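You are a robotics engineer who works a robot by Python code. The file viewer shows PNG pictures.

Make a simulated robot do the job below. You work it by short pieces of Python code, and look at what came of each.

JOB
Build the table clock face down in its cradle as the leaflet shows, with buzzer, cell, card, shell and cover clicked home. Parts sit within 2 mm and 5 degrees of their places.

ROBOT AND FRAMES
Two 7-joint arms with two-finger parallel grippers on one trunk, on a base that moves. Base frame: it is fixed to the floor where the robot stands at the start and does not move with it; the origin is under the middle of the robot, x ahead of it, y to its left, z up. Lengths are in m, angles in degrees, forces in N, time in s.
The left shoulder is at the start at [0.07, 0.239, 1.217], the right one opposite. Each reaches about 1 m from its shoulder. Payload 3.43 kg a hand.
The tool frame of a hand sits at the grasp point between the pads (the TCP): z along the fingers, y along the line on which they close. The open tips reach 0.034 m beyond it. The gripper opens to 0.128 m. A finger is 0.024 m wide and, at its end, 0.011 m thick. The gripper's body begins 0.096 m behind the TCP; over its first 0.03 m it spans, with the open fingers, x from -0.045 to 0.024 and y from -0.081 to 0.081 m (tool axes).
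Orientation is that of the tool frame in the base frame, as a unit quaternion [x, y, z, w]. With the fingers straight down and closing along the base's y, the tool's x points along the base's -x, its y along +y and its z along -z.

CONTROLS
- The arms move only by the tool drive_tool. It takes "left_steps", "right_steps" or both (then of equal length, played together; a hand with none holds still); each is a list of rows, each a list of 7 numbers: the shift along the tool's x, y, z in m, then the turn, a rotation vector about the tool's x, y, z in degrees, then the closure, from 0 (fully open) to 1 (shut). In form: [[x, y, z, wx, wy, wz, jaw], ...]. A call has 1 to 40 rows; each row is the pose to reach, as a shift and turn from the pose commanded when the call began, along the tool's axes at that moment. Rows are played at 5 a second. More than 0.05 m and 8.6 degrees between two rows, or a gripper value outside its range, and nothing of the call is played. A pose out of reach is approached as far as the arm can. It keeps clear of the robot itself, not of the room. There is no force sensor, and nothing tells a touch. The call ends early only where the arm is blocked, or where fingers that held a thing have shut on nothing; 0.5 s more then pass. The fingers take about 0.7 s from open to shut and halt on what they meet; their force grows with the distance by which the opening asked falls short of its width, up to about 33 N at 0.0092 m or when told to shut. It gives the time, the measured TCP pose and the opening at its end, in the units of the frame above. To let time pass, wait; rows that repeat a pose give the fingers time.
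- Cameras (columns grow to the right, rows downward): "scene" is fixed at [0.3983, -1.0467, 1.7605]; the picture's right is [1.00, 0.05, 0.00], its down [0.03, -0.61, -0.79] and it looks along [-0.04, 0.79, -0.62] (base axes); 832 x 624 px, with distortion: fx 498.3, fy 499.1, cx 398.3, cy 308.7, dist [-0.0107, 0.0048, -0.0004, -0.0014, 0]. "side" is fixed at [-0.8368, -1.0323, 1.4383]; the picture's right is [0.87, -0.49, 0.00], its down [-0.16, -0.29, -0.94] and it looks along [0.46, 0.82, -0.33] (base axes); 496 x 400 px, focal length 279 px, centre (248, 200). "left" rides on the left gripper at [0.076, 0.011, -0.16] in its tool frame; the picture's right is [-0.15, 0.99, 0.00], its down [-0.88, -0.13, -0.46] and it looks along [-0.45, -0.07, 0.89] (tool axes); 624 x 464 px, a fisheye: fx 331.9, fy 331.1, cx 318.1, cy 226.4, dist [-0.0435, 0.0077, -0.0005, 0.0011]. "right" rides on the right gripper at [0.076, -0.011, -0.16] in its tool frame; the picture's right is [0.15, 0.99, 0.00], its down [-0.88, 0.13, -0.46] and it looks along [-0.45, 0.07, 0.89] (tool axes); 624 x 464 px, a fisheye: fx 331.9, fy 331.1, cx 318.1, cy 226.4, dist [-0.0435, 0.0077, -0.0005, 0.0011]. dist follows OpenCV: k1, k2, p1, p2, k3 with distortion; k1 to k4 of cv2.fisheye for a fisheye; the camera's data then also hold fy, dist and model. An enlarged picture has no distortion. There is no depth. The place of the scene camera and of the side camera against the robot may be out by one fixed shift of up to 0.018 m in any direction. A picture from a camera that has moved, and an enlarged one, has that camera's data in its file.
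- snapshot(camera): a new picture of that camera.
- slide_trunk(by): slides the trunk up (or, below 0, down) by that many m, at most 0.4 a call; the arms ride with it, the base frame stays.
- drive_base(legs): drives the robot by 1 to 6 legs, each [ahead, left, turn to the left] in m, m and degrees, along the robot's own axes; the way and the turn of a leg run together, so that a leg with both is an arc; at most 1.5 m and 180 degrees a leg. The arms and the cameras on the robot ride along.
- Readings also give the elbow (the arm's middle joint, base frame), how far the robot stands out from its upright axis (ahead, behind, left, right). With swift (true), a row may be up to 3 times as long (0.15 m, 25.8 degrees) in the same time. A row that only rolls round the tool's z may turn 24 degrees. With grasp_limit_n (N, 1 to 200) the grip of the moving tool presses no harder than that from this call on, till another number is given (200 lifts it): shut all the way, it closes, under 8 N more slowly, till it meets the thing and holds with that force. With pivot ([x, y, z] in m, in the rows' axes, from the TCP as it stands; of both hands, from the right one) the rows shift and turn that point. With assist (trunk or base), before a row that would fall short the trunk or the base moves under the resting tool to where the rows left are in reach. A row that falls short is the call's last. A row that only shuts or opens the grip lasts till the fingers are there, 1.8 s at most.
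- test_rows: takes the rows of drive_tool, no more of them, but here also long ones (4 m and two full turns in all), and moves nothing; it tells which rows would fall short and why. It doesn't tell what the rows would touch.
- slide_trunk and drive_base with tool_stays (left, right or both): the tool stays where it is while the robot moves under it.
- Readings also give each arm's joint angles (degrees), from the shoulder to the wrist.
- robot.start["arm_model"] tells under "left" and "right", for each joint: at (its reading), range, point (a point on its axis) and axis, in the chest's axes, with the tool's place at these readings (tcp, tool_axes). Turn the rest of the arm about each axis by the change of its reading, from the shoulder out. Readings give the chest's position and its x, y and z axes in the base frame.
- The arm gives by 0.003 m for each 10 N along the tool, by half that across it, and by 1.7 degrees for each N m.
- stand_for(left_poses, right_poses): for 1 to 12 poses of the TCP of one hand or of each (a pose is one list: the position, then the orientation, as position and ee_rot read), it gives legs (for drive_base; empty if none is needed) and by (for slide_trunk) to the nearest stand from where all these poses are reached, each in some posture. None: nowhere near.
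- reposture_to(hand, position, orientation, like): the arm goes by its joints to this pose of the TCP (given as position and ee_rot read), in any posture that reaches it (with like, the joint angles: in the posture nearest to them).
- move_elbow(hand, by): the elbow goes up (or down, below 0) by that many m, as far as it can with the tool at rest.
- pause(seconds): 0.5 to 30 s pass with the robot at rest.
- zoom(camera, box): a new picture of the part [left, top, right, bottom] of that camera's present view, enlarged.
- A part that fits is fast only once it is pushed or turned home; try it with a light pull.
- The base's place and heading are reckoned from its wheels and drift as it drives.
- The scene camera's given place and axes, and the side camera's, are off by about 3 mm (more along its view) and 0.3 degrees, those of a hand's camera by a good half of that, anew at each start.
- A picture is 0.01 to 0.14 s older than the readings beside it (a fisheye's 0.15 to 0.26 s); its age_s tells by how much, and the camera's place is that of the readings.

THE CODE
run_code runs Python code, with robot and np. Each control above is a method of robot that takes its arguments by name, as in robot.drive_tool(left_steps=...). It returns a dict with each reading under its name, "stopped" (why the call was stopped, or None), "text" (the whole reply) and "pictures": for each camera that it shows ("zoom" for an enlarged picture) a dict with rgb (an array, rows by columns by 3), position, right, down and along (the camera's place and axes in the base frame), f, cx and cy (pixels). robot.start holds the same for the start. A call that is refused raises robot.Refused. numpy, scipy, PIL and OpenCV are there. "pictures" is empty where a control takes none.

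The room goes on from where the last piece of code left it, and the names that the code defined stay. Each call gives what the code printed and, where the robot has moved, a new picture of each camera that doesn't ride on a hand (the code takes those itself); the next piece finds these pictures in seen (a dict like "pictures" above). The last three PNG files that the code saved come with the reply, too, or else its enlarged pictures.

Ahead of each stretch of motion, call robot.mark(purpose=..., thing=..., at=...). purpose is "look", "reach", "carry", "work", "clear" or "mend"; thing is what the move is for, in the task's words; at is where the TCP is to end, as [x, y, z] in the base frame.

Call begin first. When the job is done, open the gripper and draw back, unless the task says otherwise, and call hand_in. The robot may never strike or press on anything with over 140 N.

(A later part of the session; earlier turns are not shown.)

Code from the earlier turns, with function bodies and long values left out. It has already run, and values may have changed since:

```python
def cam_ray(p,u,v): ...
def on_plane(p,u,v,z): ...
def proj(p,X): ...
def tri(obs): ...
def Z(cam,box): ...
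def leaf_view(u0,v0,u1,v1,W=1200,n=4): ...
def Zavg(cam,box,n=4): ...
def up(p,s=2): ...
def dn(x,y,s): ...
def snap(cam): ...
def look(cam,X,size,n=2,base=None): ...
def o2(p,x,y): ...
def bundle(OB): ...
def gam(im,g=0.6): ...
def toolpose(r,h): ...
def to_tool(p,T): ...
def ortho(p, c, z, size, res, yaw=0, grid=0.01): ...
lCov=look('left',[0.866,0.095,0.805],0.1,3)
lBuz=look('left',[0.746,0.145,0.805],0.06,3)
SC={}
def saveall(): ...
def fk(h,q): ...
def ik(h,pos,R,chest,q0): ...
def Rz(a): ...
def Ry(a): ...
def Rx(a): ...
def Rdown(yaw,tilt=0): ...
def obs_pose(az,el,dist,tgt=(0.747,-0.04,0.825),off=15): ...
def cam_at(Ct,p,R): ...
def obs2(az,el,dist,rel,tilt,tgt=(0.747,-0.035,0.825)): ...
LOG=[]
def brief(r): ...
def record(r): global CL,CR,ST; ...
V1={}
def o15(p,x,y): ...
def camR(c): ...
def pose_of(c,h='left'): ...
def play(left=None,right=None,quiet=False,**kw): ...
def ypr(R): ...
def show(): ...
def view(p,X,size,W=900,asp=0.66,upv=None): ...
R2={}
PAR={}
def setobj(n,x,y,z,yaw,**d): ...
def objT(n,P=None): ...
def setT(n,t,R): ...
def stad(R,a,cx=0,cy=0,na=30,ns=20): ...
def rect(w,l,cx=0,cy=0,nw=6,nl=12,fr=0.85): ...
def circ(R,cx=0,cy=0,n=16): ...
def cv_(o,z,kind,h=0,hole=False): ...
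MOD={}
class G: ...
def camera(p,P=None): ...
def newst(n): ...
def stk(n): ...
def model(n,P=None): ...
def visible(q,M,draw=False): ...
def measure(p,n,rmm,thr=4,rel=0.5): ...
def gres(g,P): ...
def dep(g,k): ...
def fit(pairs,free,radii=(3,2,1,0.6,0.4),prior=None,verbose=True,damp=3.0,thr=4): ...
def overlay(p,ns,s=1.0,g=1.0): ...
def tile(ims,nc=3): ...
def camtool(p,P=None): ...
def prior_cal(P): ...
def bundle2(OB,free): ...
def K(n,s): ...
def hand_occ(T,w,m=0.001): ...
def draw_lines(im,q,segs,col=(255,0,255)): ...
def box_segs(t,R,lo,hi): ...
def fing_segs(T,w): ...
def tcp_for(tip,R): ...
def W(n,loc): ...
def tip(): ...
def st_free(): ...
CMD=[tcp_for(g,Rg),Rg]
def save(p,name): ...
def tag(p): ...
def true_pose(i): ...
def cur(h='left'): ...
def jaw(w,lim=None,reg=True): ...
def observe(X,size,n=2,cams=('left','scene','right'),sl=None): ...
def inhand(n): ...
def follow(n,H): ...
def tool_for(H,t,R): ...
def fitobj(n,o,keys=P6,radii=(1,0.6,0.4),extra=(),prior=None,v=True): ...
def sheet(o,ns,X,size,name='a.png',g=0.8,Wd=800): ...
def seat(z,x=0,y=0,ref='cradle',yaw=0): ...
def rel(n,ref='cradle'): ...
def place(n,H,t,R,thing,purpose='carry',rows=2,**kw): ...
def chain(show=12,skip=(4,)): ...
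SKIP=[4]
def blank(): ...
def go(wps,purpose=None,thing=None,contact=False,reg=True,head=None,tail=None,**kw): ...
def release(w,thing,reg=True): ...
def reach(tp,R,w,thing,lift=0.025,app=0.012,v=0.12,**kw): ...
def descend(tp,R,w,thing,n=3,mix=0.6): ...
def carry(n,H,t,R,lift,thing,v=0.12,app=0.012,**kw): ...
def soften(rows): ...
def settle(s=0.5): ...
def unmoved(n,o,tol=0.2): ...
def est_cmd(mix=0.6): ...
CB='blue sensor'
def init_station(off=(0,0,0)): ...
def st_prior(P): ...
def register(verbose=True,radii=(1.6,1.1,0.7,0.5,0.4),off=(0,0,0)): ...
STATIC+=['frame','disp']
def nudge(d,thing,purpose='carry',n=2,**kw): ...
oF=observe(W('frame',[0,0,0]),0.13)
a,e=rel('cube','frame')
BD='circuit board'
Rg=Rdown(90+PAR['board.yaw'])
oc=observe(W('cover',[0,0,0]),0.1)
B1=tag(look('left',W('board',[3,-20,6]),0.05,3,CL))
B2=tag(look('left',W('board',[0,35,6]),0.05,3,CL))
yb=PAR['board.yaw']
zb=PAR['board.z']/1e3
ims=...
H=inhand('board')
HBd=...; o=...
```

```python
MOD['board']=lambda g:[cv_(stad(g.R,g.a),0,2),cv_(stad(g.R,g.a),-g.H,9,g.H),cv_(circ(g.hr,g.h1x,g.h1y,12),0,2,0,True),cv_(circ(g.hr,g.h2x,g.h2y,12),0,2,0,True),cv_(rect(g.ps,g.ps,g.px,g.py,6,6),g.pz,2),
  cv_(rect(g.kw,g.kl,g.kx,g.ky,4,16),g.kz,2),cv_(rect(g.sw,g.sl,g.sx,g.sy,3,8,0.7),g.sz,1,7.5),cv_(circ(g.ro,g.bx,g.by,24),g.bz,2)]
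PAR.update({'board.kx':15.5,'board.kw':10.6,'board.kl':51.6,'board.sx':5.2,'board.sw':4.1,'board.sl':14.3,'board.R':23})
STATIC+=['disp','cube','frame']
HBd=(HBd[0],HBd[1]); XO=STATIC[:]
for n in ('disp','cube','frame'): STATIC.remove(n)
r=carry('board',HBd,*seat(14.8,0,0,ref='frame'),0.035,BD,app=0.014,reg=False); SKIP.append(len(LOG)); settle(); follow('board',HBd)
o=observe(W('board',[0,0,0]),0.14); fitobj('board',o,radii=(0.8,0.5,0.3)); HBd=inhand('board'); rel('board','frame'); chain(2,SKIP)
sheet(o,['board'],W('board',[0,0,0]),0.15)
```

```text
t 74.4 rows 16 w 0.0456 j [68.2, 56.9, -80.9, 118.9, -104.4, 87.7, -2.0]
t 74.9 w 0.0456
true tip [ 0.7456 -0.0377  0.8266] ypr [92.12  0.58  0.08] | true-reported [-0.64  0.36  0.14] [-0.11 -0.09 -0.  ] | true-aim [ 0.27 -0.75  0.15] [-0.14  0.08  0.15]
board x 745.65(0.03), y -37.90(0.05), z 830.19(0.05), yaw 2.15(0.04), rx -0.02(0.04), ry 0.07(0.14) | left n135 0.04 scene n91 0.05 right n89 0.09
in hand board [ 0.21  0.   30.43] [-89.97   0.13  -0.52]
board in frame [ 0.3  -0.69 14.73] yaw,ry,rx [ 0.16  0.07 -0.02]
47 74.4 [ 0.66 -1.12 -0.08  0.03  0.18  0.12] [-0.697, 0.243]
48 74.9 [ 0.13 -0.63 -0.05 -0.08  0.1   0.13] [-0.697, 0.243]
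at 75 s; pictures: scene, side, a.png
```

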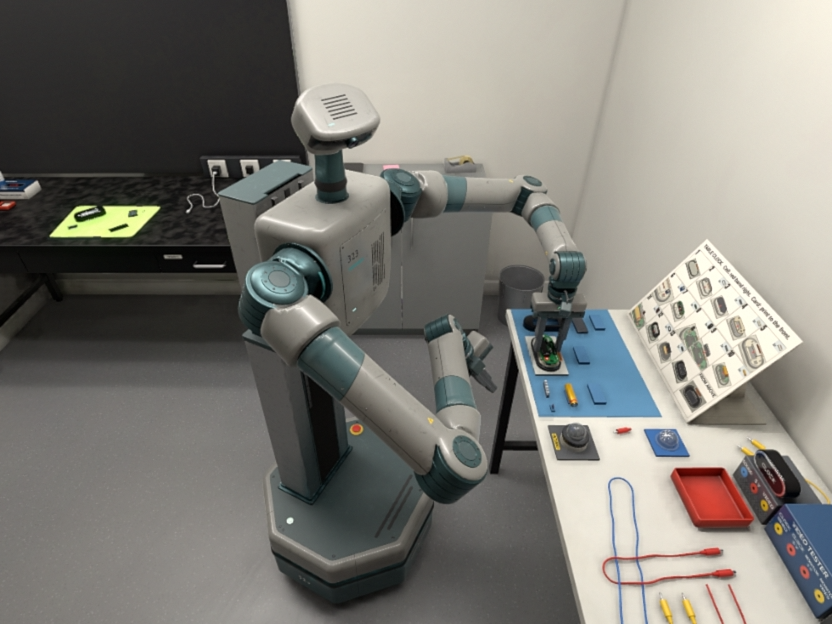

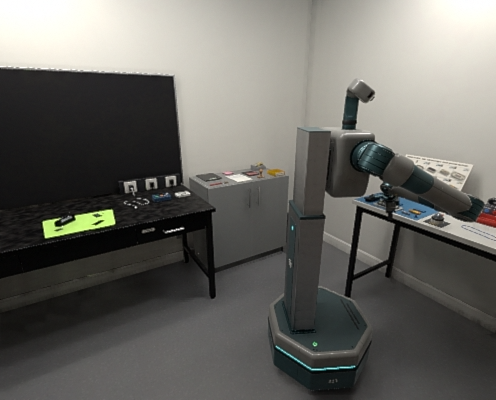

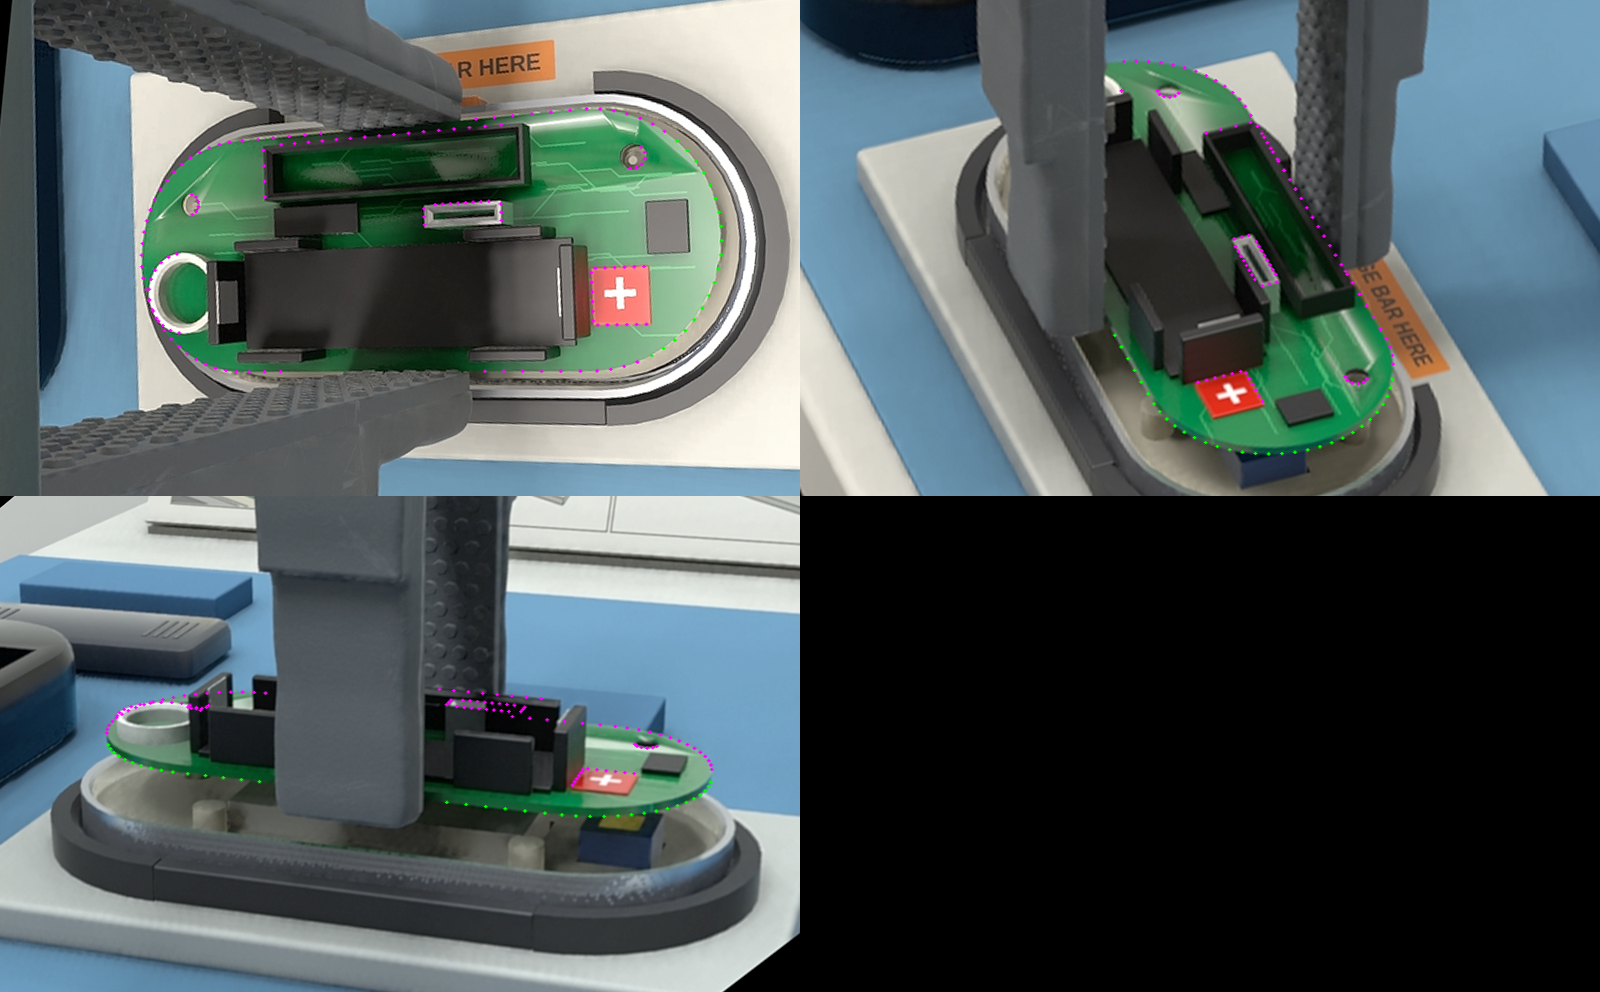

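```python
est_cmd(0.5)
a1=tool_for(HBd,*seat(13.5,-0.1,0,ref='frame')); a2=tool_for(HBd,*seat(11,-0.3,0,ref='frame')); a3=tool_for(HBd,*seat(7.5+8.6,0.0,0))
r=go([(*a1,None),(*a2,None),(*a3,None)],'carry',BD,contact=True,n=6,blend=0); SKIP.append(len(LOG)); follow('board',HBd)
o=observe(W('board',[0,0,0]),0.14); fitobj('board',o,radii=(0.8,0.5,0.3)); H=inhand('board'); a,e=rel('board'); chain(1,SKIP)
if a[2]<17.8 and abs(e[1])<1.5 and abs(e[2])<1:
    release(0.054,BD); setT('board',*seat(15.1,a[0],a[1])); o=observe(W('board',[0,0,0]),0.14); fitobj('board',o,radii=(1.2,0.8,0.5,0.3)); rel('board')
sheet(o,['board'],W('board',[0,0,0]),0.15,Wd=700)
```

```text
t 76.6 rows 6 w 0.0456 j [67.5, 57.1, -81.1, 118.9, -105.1, 87.2, -2.0]
true tip [ 0.7442 -0.0369  0.8217] ypr [92.08  0.8   0.31] | true-reported [-0.4  -1.73  1.38] [ 0.13  0.2  -0.07] | true-aim [-0.17  0.22  1.37] [ 0.2   0.28 -0.01]
board x 744.25(0.03), y -36.42(0.05), z 824.53(0.05), yaw 2.09(0.04), rx -0.03(0.04), ry 0.05(0.14) | left n134 0.05 scene n94 0.07 right n89 0.07
in hand board [ 0.16  0.02 30.64] [-89.94   0.24  -0.56]
board in cradle [-0.15  0.92 16.69] yaw,ry,rx [-0.03  0.05 -0.03]
49 76.6 [-0.19  0.55  0.77  0.03  0.14  0.  ] [-0.697, 0.243]
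t 77.2 w 0.0533
true tip [ 0.7446 -0.0364  0.8208] ypr [92.17  0.84  0.01] | true-reported [-0.14 -0.4   0.55] [-0.05  0.17  0.04] | true-aim [0.19 0.75 0.47] [-0.1   0.32  0.07]
board x 744.62(0.03), y -36.40(0.05), z 823.01(0.05), yaw 2.33(0.04), rx -0.06(0.04), ry -0.17(0.14) | left n148 0.04 scene n108 0.05 right n95 0.11
board in cradle [ 0.21  0.93 15.17] yaw,ry,rx [ 0.21 -0.17 -0.07]
at 77 s; pictures: scene, side, a.png
```

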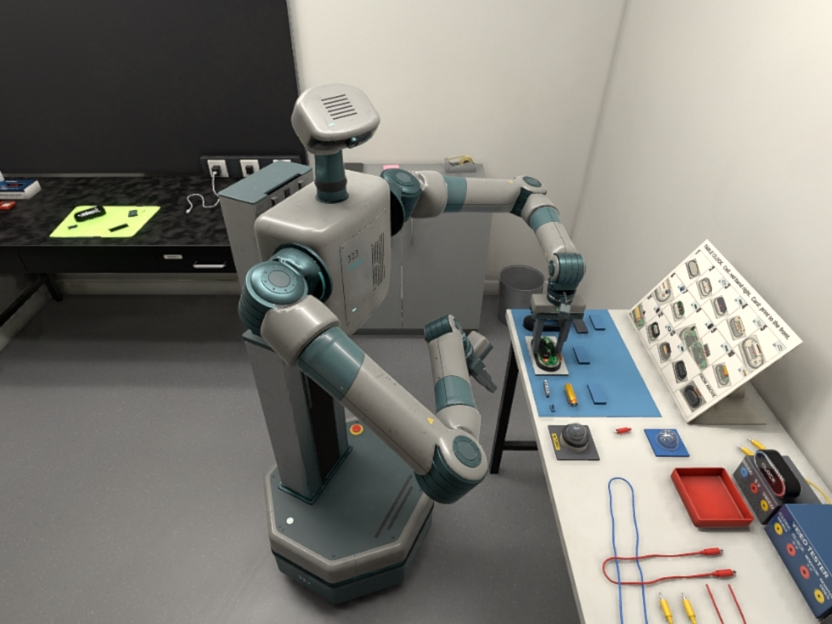

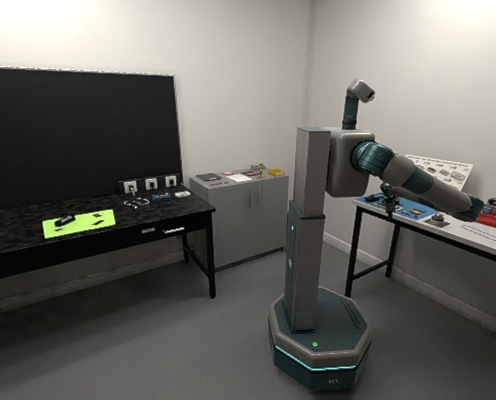

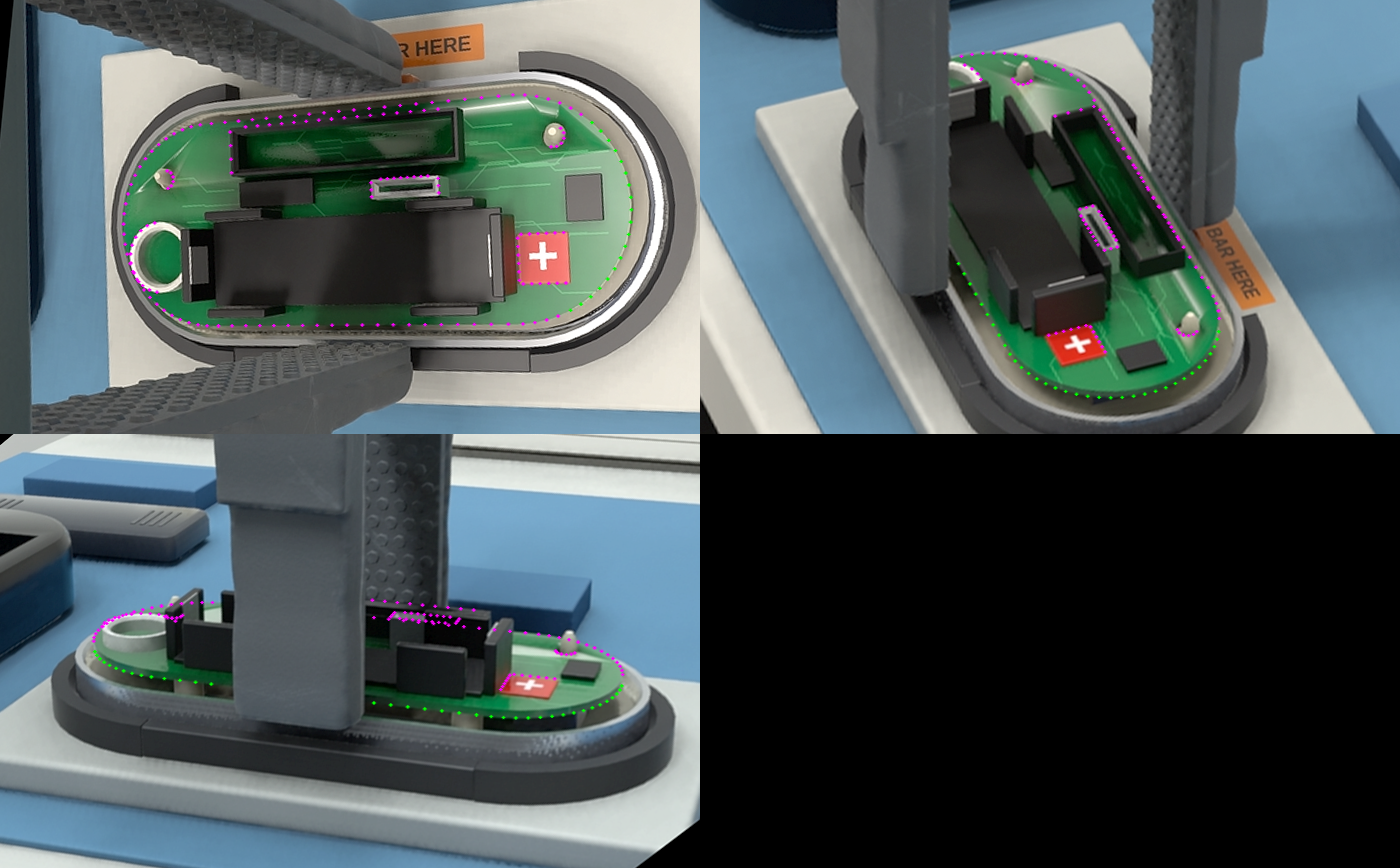

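```python
BZ='buzzer'
for k in ('rx','ry'): PAR['board.'+k]=0.
MOD['board']=lambda g:[cv_(stad(g.R,g.a),0,2),cv_(stad(g.R,g.a),-g.H,9,g.H),cv_(rect(g.ps,g.ps,g.px,g.py,6,6),g.pz,2),
  cv_(rect(g.kw,g.kl,g.kx,g.ky,4,16),g.kz,2),cv_(rect(g.sw,g.sl,g.sx,g.sy,3,8,0.7),g.sz,1,7.5),cv_(circ(g.ro,g.bx,g.by,24),g.bz,2)]
MOD['buz']=lambda g:[cv_(circ(g.rd,0,0,12),0.02,0),cv_(circ(g.r,0,0,32),-g.c,4),cv_(circ(g.rt,0,0,32),0,6),cv_(circ(g.r,0,0,32),-g.H,9,g.H)]
setobj('buz',747.4,139.4,811.6,2.1,rd=1.2,r=6,c=0.5,rt=5.6,H=11.8)
Rg=Rdown(92.1)
r=reach(W('buz',[0,4.8,5]),Rg,0.024,BZ,lift=0.03,app=0.025); SKIP.append(len(LOG))
o=observe(W('board',[0,0,0]),0.14,cams=('scene','right')); fitobj('board',o,radii=(0.8,0.5,0.3)); rel('board'); fitobj('bezel',o,'x y yaw',radii=(0.7,0.5,0.4)); rel('bezel'); sheet(o,[],W('board',[0,0,0]),0.15,'b.png',Wd=900)
o=observe(W('buz',[0,0,-3]),0.05); fitobj('buz',o,'x y z rd r',extra=[(lBuz,'buz'),(SC['buz'],'buz')])
chain(1,SKIP); sheet(o,['buz'],W('buz',[0,0,-3]),0.06,Wd=600)
```

```text
t 80.6 rows 14 w 0.0227 j [62.1, 81.0, -80.7, 120.8, -103.3, 76.6, -22.4]
true tip [0.747  0.1455 0.8165] ypr [92.06  0.36 -0.14] | true-reported [-1.15 -0.8   0.24] [-0.09  0.14  0.01] | true-aim [-0.19  1.34 -0.06] [-0.14  0.36 -0.04]
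board x 744.59(0.04), y -36.41(0.07), z 823.08(0.06), yaw 2.35(0.08), rx -0.04(0.05), ry -0.25(0.14) | scene n114 0.05 right n100 0.09
board in cradle [ 0.18  0.92 15.23] yaw,ry,rx [ 0.23 -0.25 -0.05]
bezel x 744.81(0.03), y -37.26(0.06), yaw 2.15(0.08) | scene n116 0.08 right n73 0.21
bezel in cradle [ 0.37  0.07 11.98] yaw,ry,rx [ 0.03  0.   -0.  ]
buz x 747.40(0.04), y 139.37(0.03), z 811.54(0.06), rd 1.15(0.02), r 5.95(0.03) | left n29 0.02 scene n16 0.05 right n11 0.20
51 80.6 [-0.06  1.54 -0.46 -0.05  0.29 -0.06] [-0.697, 0.243]
at 81 s; pictures: scene, side, b.png, a.png
```

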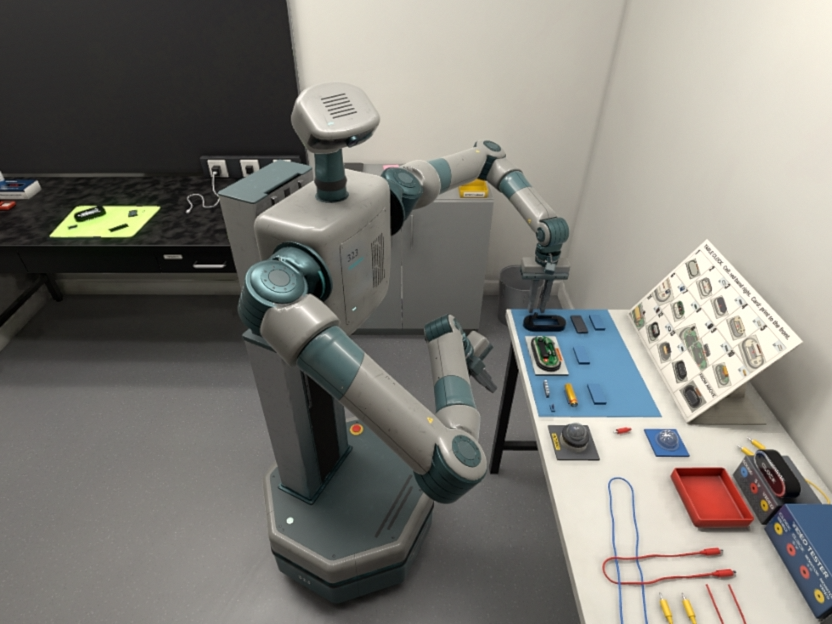

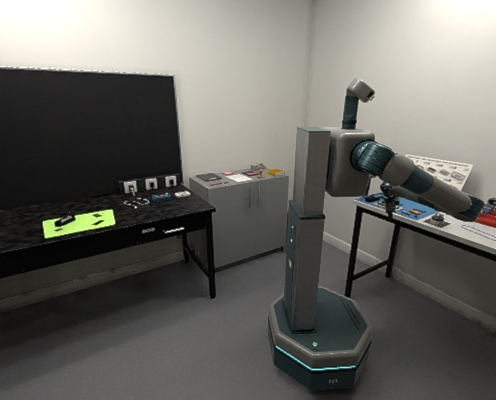

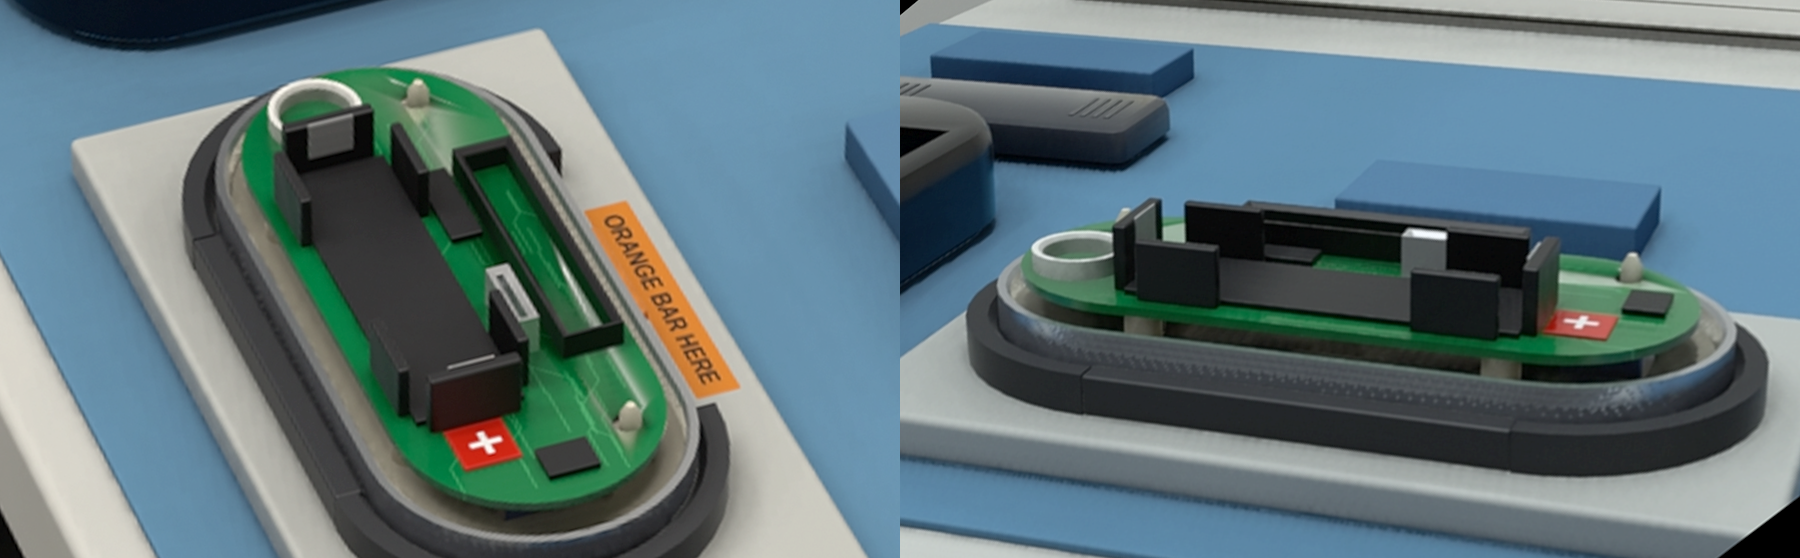

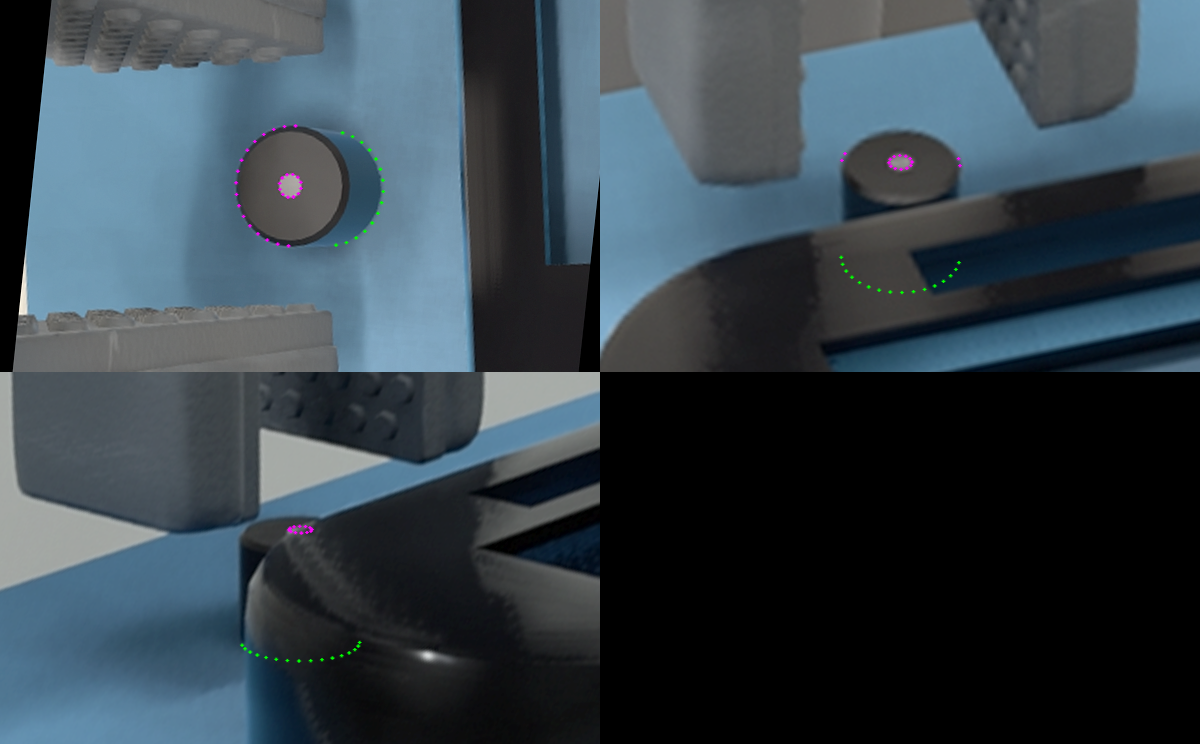

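```python
PAR['buz.H']=11.7
for k in ('rx','ry'): PAR['board.'+k]=0.
r=descend(W('buz',[0,4.6,-5.3]),Rg,0.019,BZ,mix=0.8); SKIP.append(len(LOG)); H=inhand('buz')
o=observe(W('buz',[0,0,-3]),0.05); g_=measure(o['left'],'buz',0.6)
if g_ and len(g_['I'])>20 and np.median(np.abs(gres(g_,PAR)))<0.3:
    jaw(0,25); o=observe(W('buz',[0,0,-3]),0.05); follow('buz',(np.array([H[0][0],0,H[0][2]]),H[1])); PAR['buz.z']=811.6; fitobj('buz',{'left':o['left']},'x y',radii=(1.5,1,0.5,0.3)); HZ=inhand('buz')
    STATIC.append('board')
    r=carry('buz',HZ,*seat(11.7+3.5+2.5,-7,46,ref='board'),0.048,BZ,app=0.02,reg=False); SKIP.append(len(LOG)); settle(); follow('buz',HZ)
    o=observe(W('buz',[0,0,-6]),0.06); fitobj('buz',o,'x y z',radii=(0.8,0.5,0.3)); HZ=inhand('buz'); rel('buz','board')
chain(4,SKIP); sheet(o,['buz','board'],W('buz',[0,0,-6]),0.06,Wd=800)
```

```text
t 81.7 rows 3 w 0.0206 j [61.1, 80.6, -81.2, 120.7, -104.8, 75.3, -21.7]
true tip [0.7467 0.1436 0.8061] ypr [92.08 -0.07 -0.3 ] | true-reported [-0.77 -0.49  1.  ] [-0.18  0.12 -0.09] | true-aim [-0.53 -0.36 -0.18] [-0.3  -0.07 -0.02]
in hand buz [ 4.29 -0.55 28.54] [-89.98  -0.31   0.05]
t 82.5 w 0.0106
true tip [0.7469 0.1442 0.8059] ypr [92.02 -0.03 -0.27] | true-reported [-1.03 -2.06 -0.79] [-0.19  0.18  0.06] | true-aim [-0.33  0.29 -0.31] [-0.27 -0.03 -0.08]
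buz x 746.74(0.06), y 139.96(0.06) | left n22 0.04
in hand buz [ 4.3   0.3  28.34] [-89.99  -0.32   0.05]
t 85.4 rows 12 w 0.0105 j [67.1, 64.6, -80.2, 123.6, -104.4, 86.1, -4.3]
t 85.9 w 0.0105
true tip [0.7362 0.0129 0.8354] ypr [92.55  0.17 -0.2 ] | true-reported [-0.27 -0.69  1.35] [-0.02  0.19 -0.01] | true-aim [ 0.37 -0.67  0.33] [0.12 0.24 0.21]
buz x 736.42(0.05), y 8.51(0.11), z 840.91(0.20) | left n20 0.02 scene n12 0.05 right -
in hand buz [ 4.39 -0.   28.52] [-90.    -0.31   0.05]
buz in board [-6.32 45.22 17.84] yaw,ry,rx [0.21 0.24 0.13]
52 81.7 [-0.62 -0.04 -0.23 -0.3  -0.03 -0.04] [-0.697, 0.243]
53 82.5 [-0.43  0.59 -0.38 -0.28  0.01 -0.1 ] [-0.697, 0.243]
54 85.4 [ 0.43  0.31 -0.81  0.07  0.03  0.19] [-0.697, 0.243]
55 85.9 [ 0.11 -0.48  0.34  0.06  0.23  0.18] [-0.697, 0.243]
at 86 s; pictures: scene, side, a.png
```

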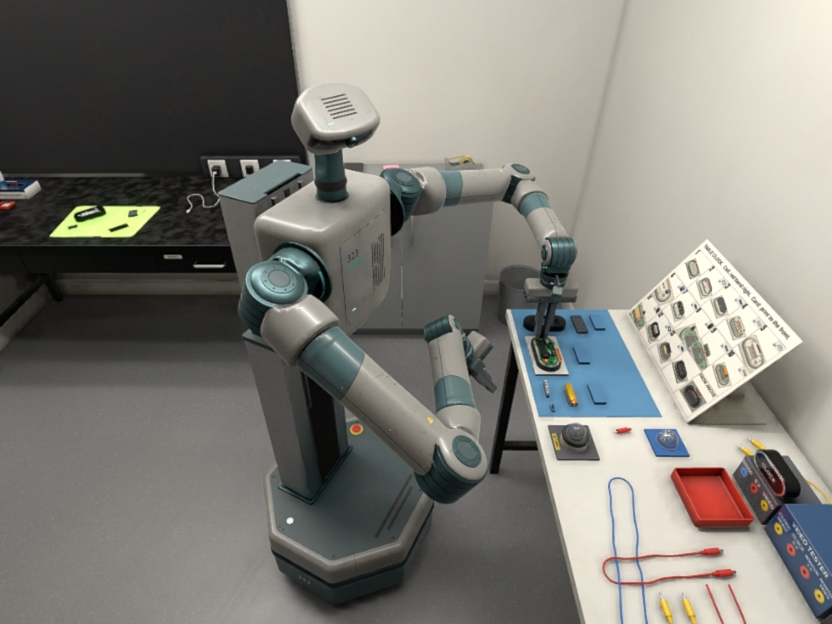

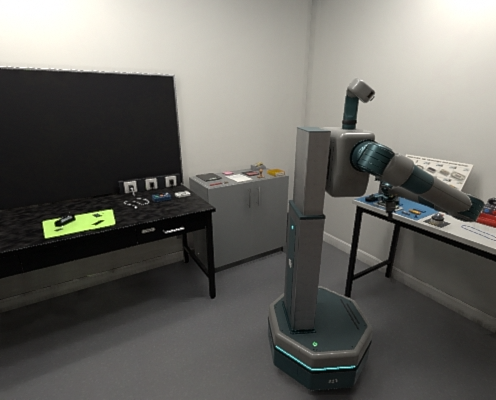

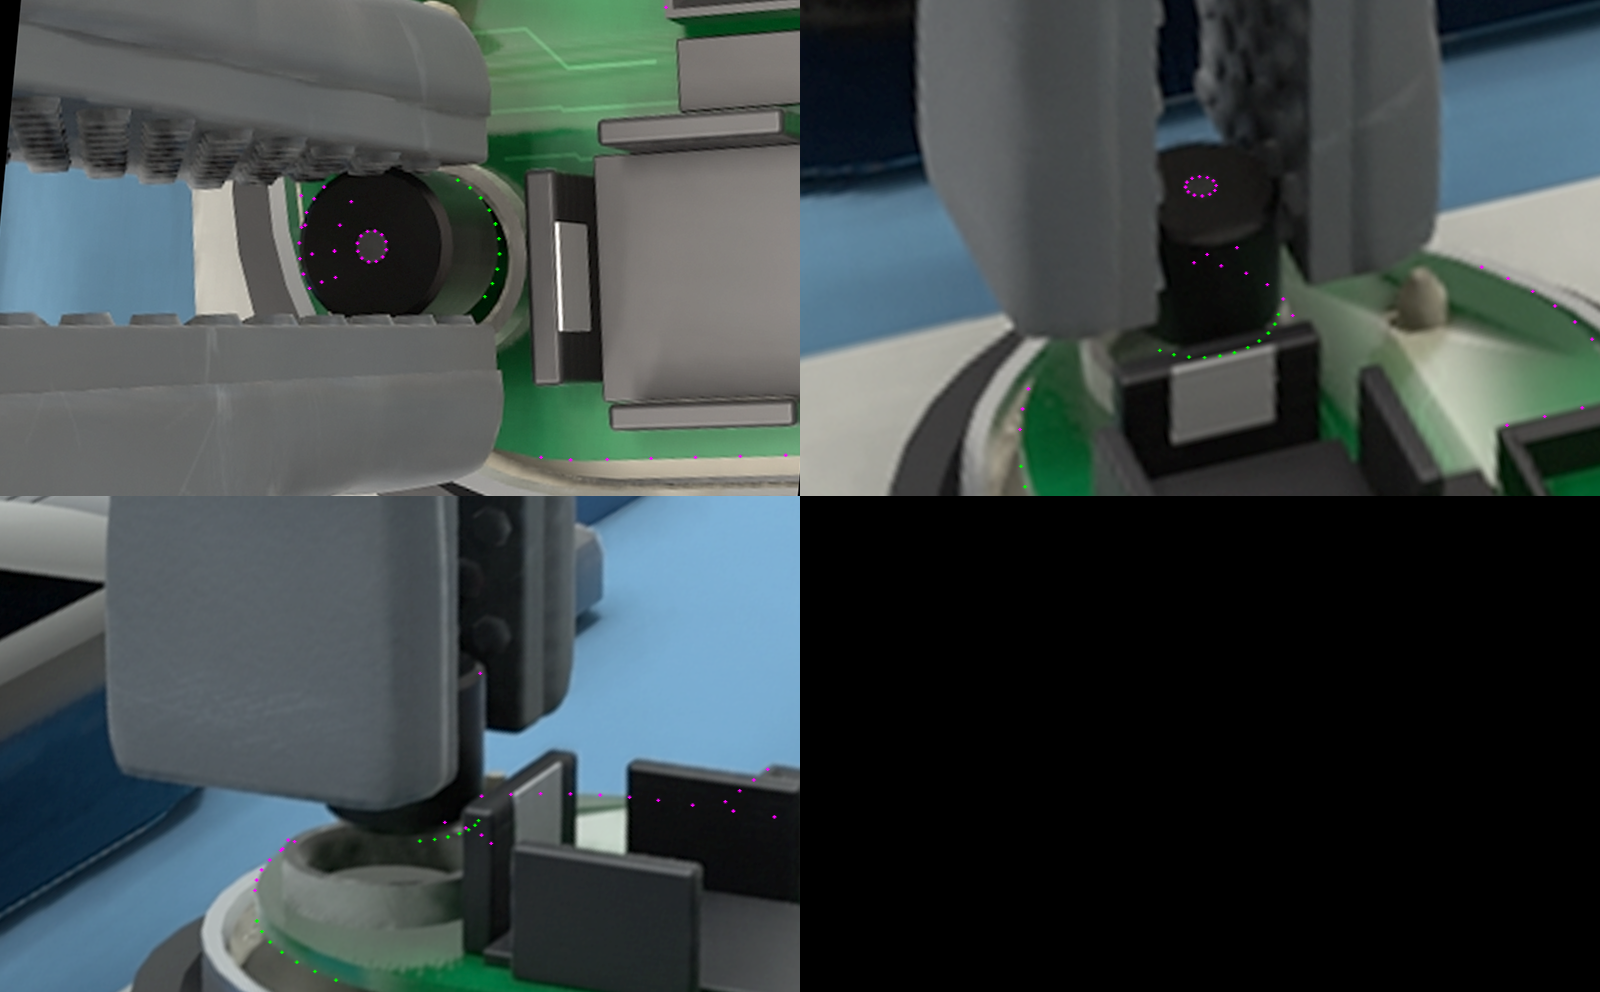

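```python
STATIC.remove('board')
est_cmd(0.4)
a1=tool_for(HZ,*seat(16,-7,46,ref='board')); a3=tool_for(HZ,*seat(11.2,-7,46,ref='board'))
r=go([(*a1,None),(*a3,None)],'carry',BZ,contact=True,n=6,blend=0,reg=False); SKIP.append(len(LOG))
def settle(s=0.5,off=(0,0,0),skip=False,radii=(1.6,1.1,0.7,0.5,0.4)):
    r=robot.pause(seconds=s); record(r); print('t',r['time'],'w',r['left_gripper_width'])
    if skip: SKIP.append(len(LOG)); off=rep_off(); radii=(2.5,)+radii
    register(False,radii,off=off)
def rep_off():
    p,R=pose_of(CL); return p+R@[0,0,.034]+np.array([-0.0007,-0.0011,0.0005])-CMD[0]-CMD[1]@[0,0,.034]
settle(skip=True); follow('buz',HZ)
def boardcheck():
    ob=observe(W('board',[0,0,0]),0.14); fitobj('board',ob,radii=(1.5,1,0.6,0.3)); rel('board'); return ob
ob=boardcheck()
o=observe(W('buz',[0,0,-6]),0.06); fitobj('buz',o,'x y z',radii=(0.8,0.5,0.3)); H=inhand('buz'); rel('buz','board')
sheet(ob,['board'],W('board',[0,0,0]),0.15,'b.png',Wd=700); sheet(o,['buz'],W('buz',[0,0,-6]),0.06,Wd=600)
```

```text
t 87.2 rows 6 w 0.0105 j [66.5, 64.7, -80.4, 123.4, -105.0, 85.5, -4.4]
t 87.7 w 0.0105
true tip [0.7356 0.0143 0.8292] ypr [92.52  0.24 -0.31] | true-reported [-0.47 -1.49  0.88] [-0.04  0.21 -0.12] | true-aim [0.02 0.65 0.44] [0.01 0.3  0.18]
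board x 744.59(0.03), y -36.08(0.04), z 823.32(0.06), yaw 2.25(0.06), rx -0.35(0.09), ry -0.49(0.17) | left n130 0.06 scene n87 0.06 right n77 0.06
board in cradle [ 0.19  1.26 15.48] yaw,ry,rx [ 0.13 -0.47 -0.36]
buz x 735.83(0.06), y 10.02(0.12), z 834.46(0.19) | left n20 0.02 scene n12 0.02 right -
in hand buz [ 4.28 -0.1  28.85] [-90.03  -0.28   0.05]
buz in board [-6.85 46.33 11.5 ] yaw,ry,rx [0.27 0.78 0.38]
at 88 s; pictures: scene, side, b.png, a.png
```

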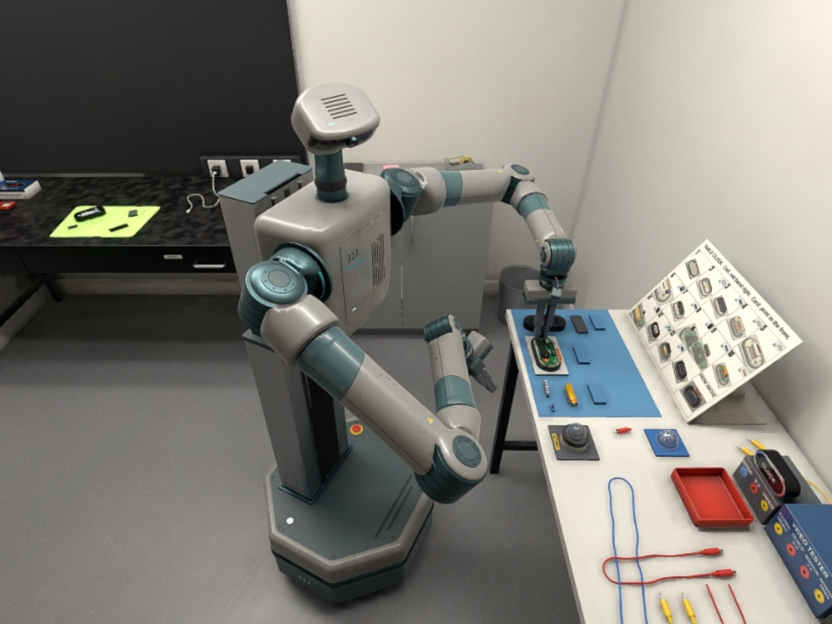

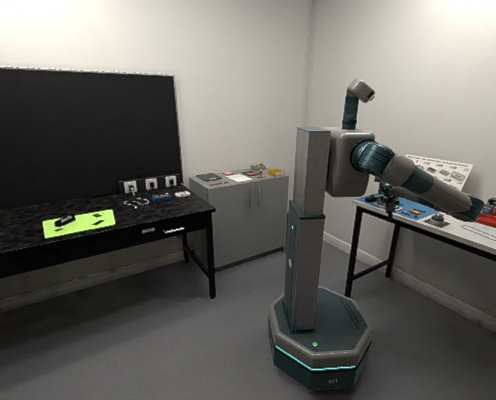

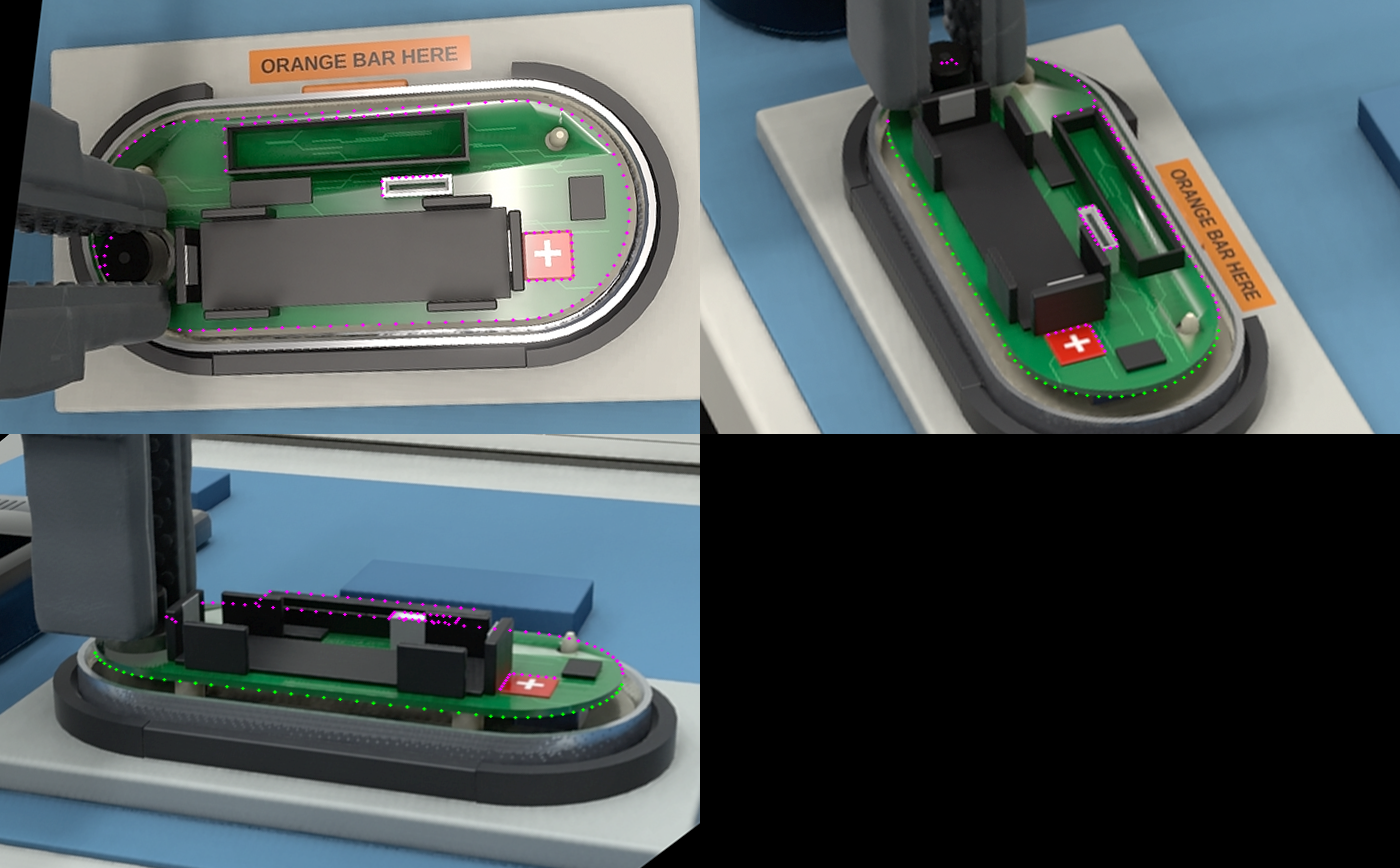

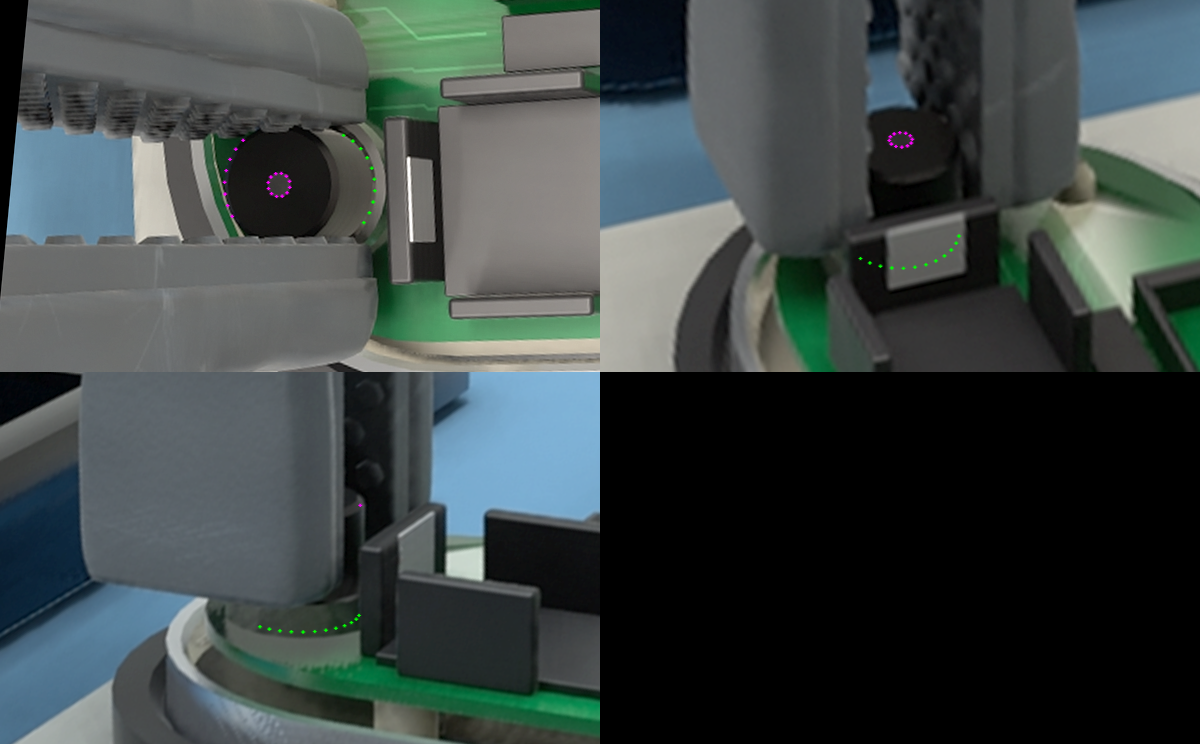

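```python
nudge([0,-0.6,-2.2],BZ,'work',n=4,reg=False); settle(skip=True); follow('buz',HZ)
ob=boardcheck()
o=observe(W('buz',[0,0,-6]),0.06); fitobj('buz',o,'x y z',radii=(0.8,0.5,0.3)); H=inhand('buz'); rel('buz','board')
sheet(ob,['board'],W('board',[0,0,0]),0.15,Wd=700)
```

```text
t 88.6 rows 4 w 0.0105 j [66.4, 64.6, -80.4, 123.3, -105.1, 85.5, -4.5]
t 89.1 w 0.0105
true tip [0.7359 0.0138 0.8285] ypr [92.57  0.14 -0.15] | true-reported [-0.62 -1.01  2.  ] [ 0.02  0.26 -0.09] | true-aim [0.31 0.8  1.92] [0.16 0.21 0.23]
board x 744.77(0.03), y -36.47(0.04), z 823.59(0.06), yaw 2.09(0.06), rx -0.94(0.08), ry -0.61(0.17) | left n129 0.06 scene n85 0.07 right n75 0.08
board in cradle [ 0.36  0.85 15.75] yaw,ry,rx [-0.03 -0.57 -0.96]
buz x 736.09(0.06), y 9.58(0.12), z 834.14(0.20) | left n20 0.02 scene n11 0.02 right -
in hand buz [ 4.24 -0.04 28.37] [-90.01  -0.3    0.06]
buz in board [-6.88 46.16 11.39] yaw,ry,rx [0.48 0.78 1.13]
at 89 s; pictures: scene, side, a.png
```

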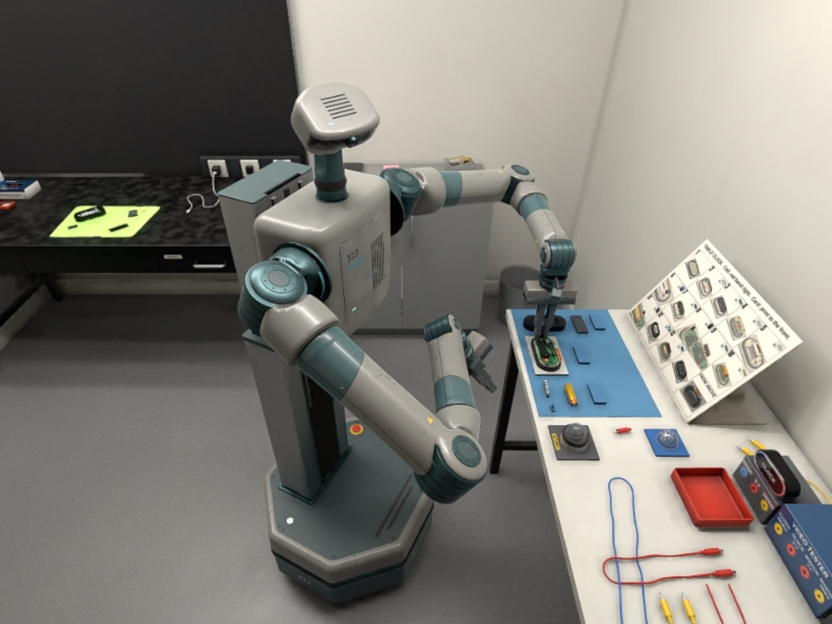

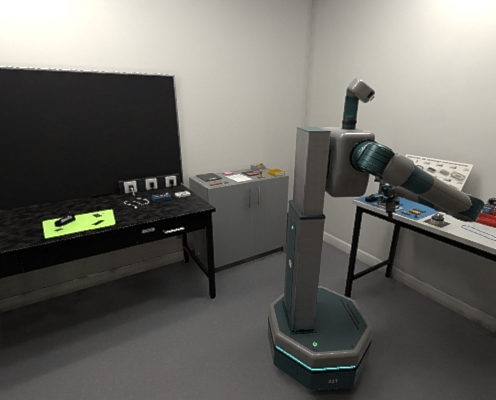

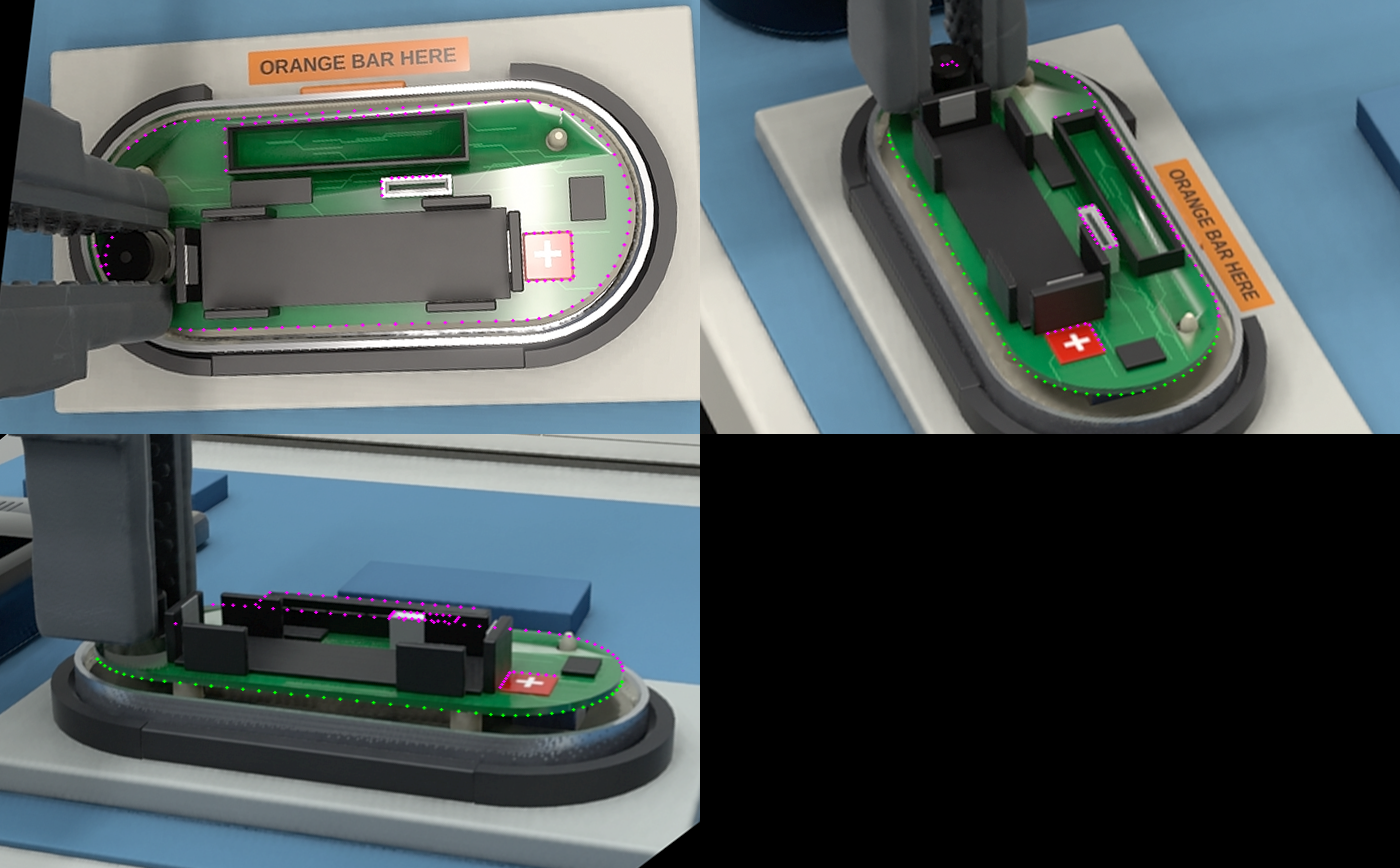

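```python
nudge([0,-0.2,4.5],BZ,'work',n=3,reg=False); settle(skip=True); follow('buz',HZ)
PAR['board.z']+=0.5; PAR['board.rx']=0.5; PAR['board.ry']=0
ob=observe(W('board',[0,0,0]),0.14); fitobj('board',ob,radii=(2,1.5,1,0.6,0.3)); rel('board')
o=observe(W('buz',[0,0,-6]),0.06); fitobj('buz',o,'x y z',radii=(0.8,0.5,0.3)); H=inhand('buz'); rel('buz','board')
sheet(ob,['board'],W('board',[0,0,0]),0.15,Wd=700)
```

```text
t 90.3 rows 3 w 0.0105 j [66.5, 64.6, -80.3, 123.6, -104.9, 85.7, -4.2]
t 90.8 w 0.0103
true tip [0.7351 0.0132 0.8308] ypr [92.51  0.17 -0.13] | true-reported [-0.4  -0.98  1.77] [-0.05  0.21  0.04] | true-aim [-0.45  0.38 -0.31] [0.18 0.24 0.16]
board x 744.57(0.05), y -36.90(0.07), z 823.84(0.09), yaw 2.61(0.09), rx 0.26(0.12), ry 0.55(0.25) | left n94 0.22 scene n76 0.12 right n46 0.19
board in cradle [ 0.15  0.44 16.  ] yaw,ry,rx [0.48 0.54 0.28]
buz x 735.29(0.06), y 8.85(0.13), z 836.60(0.20) | left n19 0.03 scene n12 0.04 right -
in hand buz [ 4.37  0.01 28.19] [-90.01  -0.3    0.05]
buz in board [-7.31 46.18 12.47] yaw,ry,rx [-0.09 -0.31 -0.09]
at 91 s; pictures: scene, side, a.png
```

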